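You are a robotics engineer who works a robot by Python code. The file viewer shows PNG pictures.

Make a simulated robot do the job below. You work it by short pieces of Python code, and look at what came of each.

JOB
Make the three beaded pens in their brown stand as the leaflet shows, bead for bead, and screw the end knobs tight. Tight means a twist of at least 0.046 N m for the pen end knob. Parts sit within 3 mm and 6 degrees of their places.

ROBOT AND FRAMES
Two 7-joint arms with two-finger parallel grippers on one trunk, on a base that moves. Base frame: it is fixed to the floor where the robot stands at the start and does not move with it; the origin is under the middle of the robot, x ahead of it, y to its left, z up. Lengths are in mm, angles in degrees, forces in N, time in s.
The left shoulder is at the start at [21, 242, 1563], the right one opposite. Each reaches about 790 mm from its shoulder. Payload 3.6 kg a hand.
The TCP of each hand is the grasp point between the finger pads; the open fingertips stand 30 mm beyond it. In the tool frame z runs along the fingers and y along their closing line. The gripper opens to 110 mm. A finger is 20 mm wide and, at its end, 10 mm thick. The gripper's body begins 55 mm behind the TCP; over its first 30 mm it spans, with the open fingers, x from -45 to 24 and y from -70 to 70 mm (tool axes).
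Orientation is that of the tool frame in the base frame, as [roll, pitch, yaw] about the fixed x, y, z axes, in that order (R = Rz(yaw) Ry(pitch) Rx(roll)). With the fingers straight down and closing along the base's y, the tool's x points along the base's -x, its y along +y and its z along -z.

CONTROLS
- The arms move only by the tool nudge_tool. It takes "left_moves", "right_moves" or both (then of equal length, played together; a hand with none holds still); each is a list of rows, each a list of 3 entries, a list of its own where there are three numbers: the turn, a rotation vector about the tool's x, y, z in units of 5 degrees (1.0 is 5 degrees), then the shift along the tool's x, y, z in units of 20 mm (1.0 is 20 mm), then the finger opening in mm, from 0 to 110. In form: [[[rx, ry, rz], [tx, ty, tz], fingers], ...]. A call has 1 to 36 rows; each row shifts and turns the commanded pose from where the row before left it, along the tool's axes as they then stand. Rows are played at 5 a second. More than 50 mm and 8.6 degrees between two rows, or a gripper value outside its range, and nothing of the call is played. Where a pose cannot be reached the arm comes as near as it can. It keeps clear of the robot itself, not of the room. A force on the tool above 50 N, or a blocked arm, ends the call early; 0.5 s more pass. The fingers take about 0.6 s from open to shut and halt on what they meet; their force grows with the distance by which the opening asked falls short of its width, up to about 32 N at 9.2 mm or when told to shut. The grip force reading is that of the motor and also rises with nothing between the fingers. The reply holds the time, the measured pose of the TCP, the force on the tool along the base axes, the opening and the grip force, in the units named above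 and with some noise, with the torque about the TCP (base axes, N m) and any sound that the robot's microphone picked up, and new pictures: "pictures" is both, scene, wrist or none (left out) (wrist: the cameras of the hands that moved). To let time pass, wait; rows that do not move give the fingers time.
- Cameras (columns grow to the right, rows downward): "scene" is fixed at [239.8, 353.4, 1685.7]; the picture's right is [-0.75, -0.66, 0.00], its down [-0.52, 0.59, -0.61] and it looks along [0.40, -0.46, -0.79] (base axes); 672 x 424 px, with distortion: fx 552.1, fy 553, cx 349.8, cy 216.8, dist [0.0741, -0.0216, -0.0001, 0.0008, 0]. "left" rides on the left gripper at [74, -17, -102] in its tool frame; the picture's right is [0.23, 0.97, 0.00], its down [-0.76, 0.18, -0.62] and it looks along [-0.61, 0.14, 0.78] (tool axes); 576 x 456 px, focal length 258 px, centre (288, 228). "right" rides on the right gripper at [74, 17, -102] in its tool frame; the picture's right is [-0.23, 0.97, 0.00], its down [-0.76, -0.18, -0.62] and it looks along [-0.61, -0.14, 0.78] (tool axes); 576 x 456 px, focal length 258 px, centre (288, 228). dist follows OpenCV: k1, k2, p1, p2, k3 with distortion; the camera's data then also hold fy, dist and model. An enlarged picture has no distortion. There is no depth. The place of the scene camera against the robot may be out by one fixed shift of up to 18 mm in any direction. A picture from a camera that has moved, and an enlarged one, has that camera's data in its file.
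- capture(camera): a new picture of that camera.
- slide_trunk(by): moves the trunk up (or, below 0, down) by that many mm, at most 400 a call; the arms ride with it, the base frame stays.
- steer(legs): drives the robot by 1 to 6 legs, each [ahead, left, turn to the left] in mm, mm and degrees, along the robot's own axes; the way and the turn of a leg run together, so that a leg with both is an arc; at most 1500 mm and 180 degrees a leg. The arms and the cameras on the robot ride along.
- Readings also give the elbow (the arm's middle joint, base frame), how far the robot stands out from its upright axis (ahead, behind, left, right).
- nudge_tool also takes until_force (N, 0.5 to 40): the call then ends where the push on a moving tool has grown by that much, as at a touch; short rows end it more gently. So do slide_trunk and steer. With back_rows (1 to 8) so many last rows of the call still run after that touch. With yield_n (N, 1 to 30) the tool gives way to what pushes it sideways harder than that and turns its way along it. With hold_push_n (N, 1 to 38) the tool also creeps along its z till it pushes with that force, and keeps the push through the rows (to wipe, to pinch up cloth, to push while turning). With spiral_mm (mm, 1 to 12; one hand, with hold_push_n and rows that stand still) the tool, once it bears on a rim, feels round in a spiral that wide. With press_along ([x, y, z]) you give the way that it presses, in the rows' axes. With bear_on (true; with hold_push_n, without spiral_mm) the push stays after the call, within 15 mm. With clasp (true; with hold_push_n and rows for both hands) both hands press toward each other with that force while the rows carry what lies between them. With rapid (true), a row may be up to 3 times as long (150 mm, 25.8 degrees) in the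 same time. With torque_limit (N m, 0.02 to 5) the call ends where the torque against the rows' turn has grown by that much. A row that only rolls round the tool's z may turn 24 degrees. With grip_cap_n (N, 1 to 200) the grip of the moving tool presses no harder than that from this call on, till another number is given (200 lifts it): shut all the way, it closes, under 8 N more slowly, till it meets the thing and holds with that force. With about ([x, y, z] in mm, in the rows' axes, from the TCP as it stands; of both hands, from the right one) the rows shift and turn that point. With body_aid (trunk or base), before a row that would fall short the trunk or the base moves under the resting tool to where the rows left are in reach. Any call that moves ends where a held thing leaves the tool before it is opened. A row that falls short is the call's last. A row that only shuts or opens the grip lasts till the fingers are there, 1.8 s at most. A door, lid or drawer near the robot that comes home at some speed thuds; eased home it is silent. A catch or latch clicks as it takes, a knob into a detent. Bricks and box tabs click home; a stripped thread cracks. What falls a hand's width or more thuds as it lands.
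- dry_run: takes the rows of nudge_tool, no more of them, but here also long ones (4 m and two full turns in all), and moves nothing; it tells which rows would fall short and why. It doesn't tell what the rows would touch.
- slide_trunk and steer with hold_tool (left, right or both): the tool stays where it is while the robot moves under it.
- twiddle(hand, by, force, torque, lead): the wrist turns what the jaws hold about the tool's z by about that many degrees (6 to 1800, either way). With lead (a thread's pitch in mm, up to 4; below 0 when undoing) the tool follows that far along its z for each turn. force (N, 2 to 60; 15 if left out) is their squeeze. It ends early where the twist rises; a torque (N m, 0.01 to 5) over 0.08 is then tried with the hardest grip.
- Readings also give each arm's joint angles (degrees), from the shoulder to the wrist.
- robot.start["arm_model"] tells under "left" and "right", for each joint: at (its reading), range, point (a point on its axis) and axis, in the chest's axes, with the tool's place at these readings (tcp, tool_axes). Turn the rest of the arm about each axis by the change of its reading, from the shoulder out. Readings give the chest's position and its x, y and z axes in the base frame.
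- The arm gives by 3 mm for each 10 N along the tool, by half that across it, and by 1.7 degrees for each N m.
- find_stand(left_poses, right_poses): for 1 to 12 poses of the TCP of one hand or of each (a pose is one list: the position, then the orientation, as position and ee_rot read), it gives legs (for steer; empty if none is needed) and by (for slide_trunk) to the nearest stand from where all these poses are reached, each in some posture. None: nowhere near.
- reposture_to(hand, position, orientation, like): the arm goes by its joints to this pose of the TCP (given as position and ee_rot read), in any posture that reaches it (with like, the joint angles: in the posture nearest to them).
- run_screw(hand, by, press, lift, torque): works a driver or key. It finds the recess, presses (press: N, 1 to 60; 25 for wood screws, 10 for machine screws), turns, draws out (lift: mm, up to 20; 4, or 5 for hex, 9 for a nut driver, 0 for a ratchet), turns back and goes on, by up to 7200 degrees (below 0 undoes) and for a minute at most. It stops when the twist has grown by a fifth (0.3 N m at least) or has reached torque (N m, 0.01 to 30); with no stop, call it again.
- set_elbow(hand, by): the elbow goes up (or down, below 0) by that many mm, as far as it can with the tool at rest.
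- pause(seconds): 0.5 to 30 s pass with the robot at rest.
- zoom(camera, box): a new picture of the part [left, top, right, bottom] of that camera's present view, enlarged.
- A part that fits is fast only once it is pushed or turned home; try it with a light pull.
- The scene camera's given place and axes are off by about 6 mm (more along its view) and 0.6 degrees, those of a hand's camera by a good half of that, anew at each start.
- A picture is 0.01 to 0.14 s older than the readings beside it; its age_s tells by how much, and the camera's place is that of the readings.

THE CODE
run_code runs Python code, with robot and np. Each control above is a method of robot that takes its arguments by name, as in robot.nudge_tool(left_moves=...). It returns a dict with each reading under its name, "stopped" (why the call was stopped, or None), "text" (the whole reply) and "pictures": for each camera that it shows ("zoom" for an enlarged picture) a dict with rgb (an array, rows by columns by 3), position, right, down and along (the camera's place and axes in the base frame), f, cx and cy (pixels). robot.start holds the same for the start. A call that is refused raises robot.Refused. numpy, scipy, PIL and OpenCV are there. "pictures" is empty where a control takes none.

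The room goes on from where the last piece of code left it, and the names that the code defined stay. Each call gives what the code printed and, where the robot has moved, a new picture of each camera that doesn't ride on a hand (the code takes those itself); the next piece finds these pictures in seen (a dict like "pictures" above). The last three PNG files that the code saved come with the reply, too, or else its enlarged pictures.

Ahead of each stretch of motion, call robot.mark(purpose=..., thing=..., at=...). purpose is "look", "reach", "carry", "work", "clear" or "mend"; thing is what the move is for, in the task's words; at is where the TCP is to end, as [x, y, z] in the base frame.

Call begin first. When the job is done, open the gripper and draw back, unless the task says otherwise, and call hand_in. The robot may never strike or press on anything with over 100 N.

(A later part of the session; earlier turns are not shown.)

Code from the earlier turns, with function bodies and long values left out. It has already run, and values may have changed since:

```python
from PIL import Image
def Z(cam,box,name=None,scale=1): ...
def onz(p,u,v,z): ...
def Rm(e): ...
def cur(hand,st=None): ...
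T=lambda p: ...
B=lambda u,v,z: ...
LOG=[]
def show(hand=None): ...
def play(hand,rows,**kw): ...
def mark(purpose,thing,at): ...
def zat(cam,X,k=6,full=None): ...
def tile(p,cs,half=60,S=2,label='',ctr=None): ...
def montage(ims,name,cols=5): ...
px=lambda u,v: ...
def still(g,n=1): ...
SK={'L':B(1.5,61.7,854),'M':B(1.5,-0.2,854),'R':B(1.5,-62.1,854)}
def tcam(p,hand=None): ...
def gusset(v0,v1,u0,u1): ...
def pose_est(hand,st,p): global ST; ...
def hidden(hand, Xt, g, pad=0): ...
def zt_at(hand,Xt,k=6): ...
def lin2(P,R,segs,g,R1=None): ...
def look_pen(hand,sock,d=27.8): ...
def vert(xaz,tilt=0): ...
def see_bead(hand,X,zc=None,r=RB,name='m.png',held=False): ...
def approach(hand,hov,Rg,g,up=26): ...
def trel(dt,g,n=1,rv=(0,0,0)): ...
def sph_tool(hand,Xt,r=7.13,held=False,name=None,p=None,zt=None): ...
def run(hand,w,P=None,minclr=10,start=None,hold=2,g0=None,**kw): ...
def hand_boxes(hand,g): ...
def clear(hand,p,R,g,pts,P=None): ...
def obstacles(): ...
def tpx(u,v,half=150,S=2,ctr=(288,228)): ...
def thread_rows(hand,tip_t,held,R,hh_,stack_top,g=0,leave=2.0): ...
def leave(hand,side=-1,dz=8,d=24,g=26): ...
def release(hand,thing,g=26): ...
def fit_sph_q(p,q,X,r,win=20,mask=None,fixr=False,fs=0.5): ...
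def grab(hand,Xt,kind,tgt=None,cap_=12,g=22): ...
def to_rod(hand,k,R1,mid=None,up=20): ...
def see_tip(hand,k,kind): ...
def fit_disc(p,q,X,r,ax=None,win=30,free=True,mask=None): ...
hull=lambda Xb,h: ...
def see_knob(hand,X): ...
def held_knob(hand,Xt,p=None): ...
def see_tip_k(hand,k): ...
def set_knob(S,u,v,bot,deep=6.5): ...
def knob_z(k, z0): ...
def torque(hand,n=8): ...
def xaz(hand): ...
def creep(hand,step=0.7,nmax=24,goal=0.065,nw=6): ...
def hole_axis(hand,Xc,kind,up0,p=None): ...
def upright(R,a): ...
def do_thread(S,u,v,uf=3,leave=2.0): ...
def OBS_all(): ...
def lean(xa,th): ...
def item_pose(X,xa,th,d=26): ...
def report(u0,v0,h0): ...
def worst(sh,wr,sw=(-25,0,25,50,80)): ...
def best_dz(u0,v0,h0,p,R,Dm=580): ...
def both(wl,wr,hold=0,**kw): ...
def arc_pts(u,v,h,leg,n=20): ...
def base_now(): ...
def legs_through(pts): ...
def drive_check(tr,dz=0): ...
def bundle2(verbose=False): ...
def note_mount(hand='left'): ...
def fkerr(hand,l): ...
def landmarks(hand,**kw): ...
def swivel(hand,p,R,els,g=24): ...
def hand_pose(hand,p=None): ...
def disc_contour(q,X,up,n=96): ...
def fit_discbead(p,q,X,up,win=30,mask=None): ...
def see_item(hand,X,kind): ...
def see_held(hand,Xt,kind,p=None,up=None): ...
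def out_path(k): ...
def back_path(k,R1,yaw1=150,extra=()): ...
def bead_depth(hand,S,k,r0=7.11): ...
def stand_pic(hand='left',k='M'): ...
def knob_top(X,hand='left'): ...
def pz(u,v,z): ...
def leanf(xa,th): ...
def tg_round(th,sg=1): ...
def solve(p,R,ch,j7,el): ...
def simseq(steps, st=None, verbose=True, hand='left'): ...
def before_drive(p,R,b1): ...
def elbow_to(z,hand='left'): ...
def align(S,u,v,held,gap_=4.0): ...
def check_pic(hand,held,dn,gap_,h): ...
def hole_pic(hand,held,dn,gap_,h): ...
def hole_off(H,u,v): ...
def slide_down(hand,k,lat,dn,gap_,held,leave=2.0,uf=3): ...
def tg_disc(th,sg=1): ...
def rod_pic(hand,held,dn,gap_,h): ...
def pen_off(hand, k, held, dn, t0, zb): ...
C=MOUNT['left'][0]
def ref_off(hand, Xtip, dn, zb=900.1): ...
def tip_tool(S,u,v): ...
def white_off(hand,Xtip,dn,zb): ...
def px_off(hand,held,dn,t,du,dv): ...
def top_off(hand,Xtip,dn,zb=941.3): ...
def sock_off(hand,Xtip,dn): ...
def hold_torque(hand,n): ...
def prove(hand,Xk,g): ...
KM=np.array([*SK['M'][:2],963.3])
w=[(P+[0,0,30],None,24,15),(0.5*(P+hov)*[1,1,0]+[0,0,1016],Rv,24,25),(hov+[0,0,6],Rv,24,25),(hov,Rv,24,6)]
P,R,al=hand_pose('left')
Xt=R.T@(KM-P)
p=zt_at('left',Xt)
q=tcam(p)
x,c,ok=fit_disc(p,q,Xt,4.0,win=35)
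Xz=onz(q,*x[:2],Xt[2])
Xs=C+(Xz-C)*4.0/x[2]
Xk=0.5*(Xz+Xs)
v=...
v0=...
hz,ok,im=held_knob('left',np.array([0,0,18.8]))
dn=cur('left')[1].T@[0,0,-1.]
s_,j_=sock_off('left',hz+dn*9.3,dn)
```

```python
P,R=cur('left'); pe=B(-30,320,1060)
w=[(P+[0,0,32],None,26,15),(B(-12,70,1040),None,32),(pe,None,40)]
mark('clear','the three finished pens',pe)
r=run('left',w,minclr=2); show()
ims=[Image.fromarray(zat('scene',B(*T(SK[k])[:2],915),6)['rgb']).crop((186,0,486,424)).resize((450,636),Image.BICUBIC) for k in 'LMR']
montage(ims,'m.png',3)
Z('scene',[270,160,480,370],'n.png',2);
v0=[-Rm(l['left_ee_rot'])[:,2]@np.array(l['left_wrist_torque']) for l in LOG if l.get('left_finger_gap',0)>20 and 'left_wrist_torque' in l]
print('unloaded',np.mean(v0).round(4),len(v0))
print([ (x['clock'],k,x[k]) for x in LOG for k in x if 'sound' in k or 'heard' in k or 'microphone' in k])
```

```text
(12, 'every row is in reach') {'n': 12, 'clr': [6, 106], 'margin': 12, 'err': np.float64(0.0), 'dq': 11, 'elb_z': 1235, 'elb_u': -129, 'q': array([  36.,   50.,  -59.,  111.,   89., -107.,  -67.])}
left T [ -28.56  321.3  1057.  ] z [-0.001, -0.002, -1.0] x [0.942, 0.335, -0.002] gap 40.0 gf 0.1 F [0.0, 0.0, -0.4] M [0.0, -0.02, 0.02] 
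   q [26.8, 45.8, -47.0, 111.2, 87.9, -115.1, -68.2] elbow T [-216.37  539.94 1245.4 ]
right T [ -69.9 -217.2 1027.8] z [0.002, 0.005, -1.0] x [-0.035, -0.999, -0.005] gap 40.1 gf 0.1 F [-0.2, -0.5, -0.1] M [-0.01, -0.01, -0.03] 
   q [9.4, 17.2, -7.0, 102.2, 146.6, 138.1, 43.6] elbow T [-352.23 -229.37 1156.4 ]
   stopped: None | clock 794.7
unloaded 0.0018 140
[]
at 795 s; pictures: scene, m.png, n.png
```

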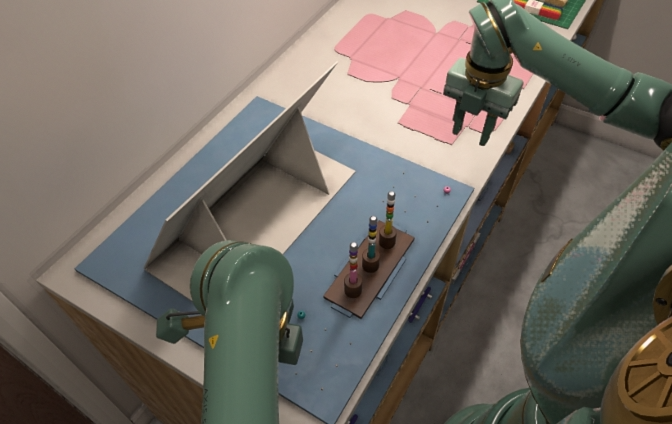

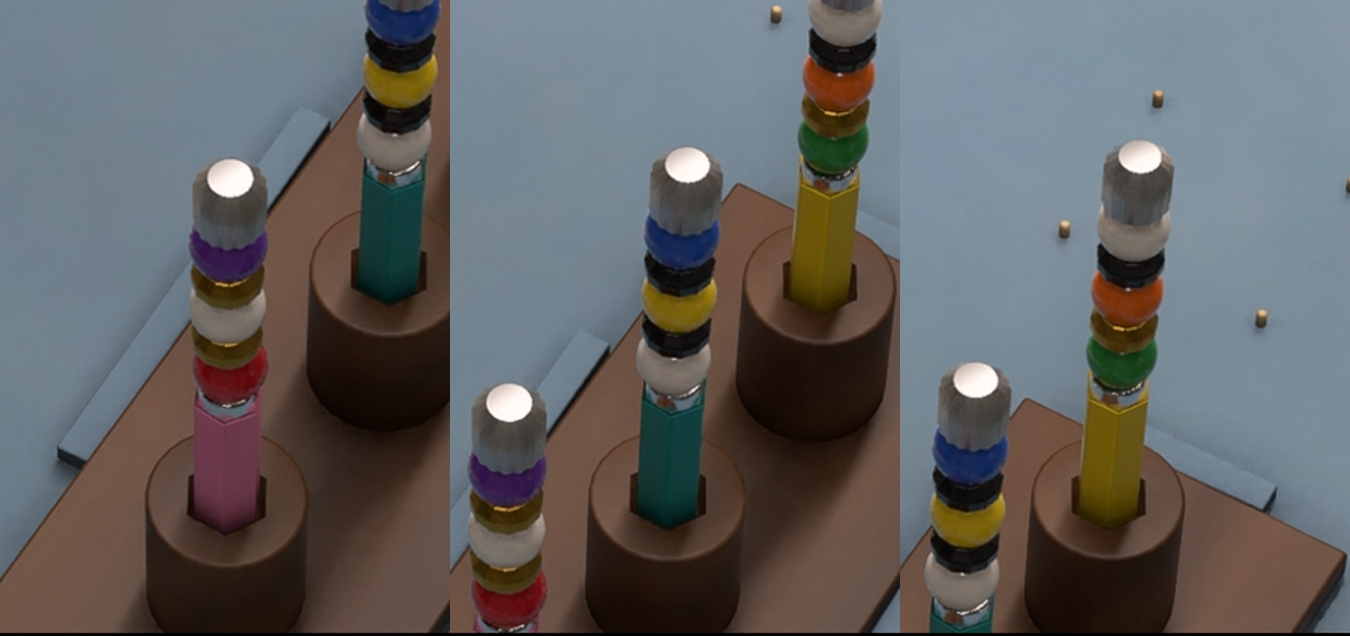

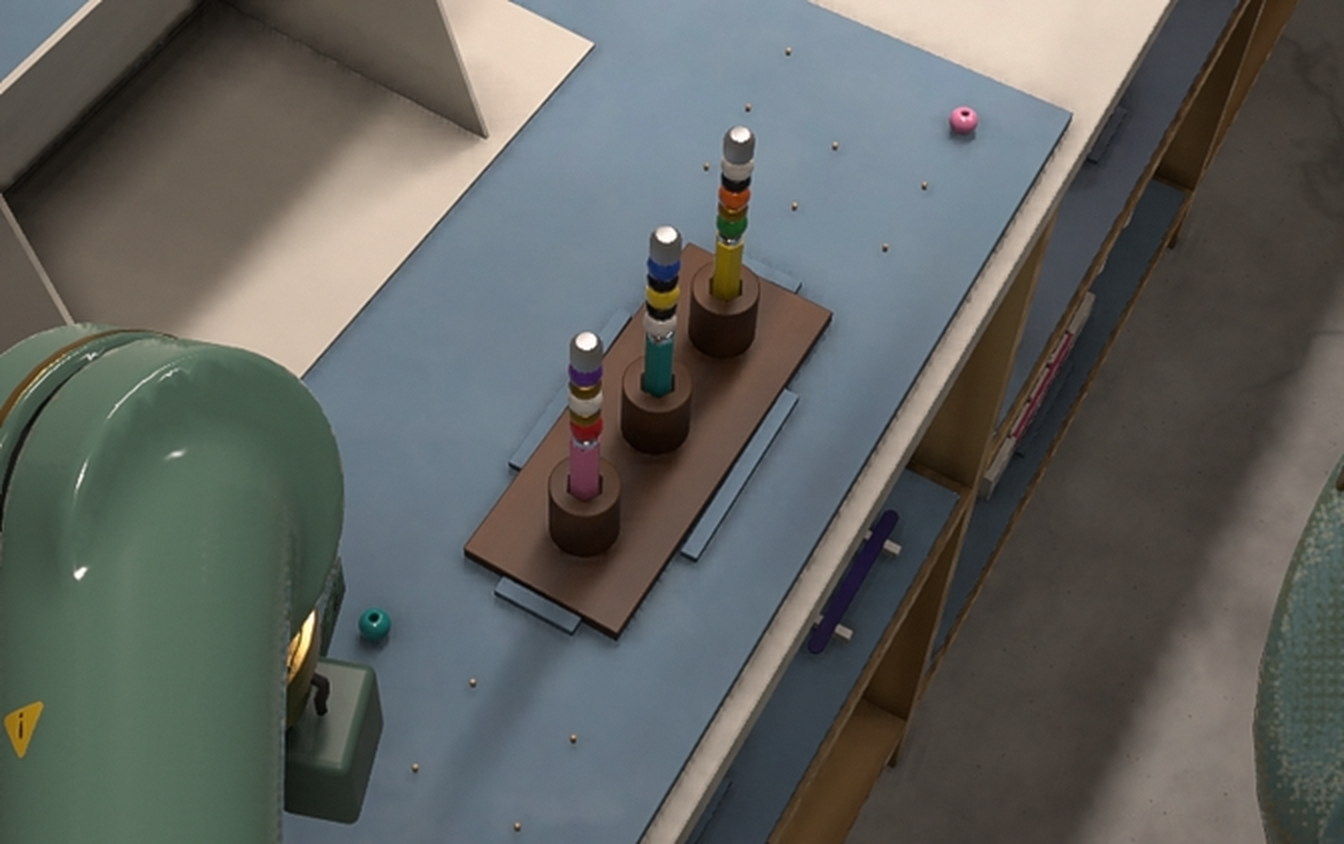

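```python
import re
hits=[(x['clock'],l) for x in LOG for l in x.get('text','').split('\n') if re.search('thud|crack|click|bump|heard|sound|knock|blocked',l)]
print(hits); print(sorted({k for x in LOG for k in x}))
print(max((np.linalg.norm(x[k]),x['clock']) for x in LOG for k in('left_force','right_force') if k in x))
print([(x['clock'],x['stopped'][:90]) for x in LOG if x.get('stopped')])
```

```text
[]
['chest axes', 'chest position', 'clock', 'cut short', 'fingers rolled', "left joints allow a turn about the tool's z of", 'left_ee_rot', 'left_elbow', 'left_finger_gap', 'left_force', 'left_grip_force', 'left_joint angles', 'left_mean force', 'left_position', 'left_wrist_torque', "right joints allow a turn about the tool's z of", 'right_ee_rot', 'right_elbow', 'right_finger_gap', 'right_force', 'right_grip_force', 'right_joint angles', 'right_mean force', 'right_position', 'right_wrist_torque', 'robot x, y, heading', 'stands out', 'stopped', 'stopped in row 11 (left hand)', 'stopped in row 12 (left hand)', 'stopped in row 12 (right hand)', 'stopped in row 13 (left hand)', 'stopped in row 14 (left hand)', 'stopped in row 14 (right hand)', 'stopped in row 3 (left hand)', 'stopped in row 7 (left hand)', 'stopped in row 7 (right hand)', 'stopped in row 9 (right hand)', 'strokes', 'text', 'trunk travel left (down, up)']
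(np.float64(4.3), 626.4)
[(22.4, 'stopped in row 9 (right hand): the force on the tool changed by as much as was asked; the '), (36.9, 'stopped in row 12 (right hand): the force on the tool changed by as much as was asked; the'), (52.3, 'stopped in row 14 (right hand): the force on the tool changed by as much as was asked; the'), (129.0, 'stopped in row 14 (right hand): the force on the tool changed by as much as was asked; the'), (264.3, 'the twist at the wrist rose to the torque asked for'), (268.9, 'stopped in row 7 (right hand): the torque grew by the amount asked; the commanded pose is '), (317.5, 'stopped in row 11 (left hand): the force on the tool changed by as much as was asked; the '), (327.7, 'stopped in row 13 (left hand): the force on the tool changed by as much as was asked; the '), (387.6, 'stopped in row 7 (left hand): the force on the tool changed by as much as was asked; the c'), (389.9, 'stopped in row 3 (left hand): the force on the tool changed by as much as was asked; the c'), (405.8, 'stopped in row 14 (left hand): the force on the tool changed by as much as was asked; the '), (500.3, 'the twist at the wrist rose to the torque asked for'), (645.5, 'stopped in row 12 (left hand): the force on the tool changed by as much as was asked; the '), (760.4, 'the twist at the wrist rose to the torque asked for')]
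at 795 s; pictures: none, as the robot has not moved
```

Request:
hand_in()

```text
Handed in.
```

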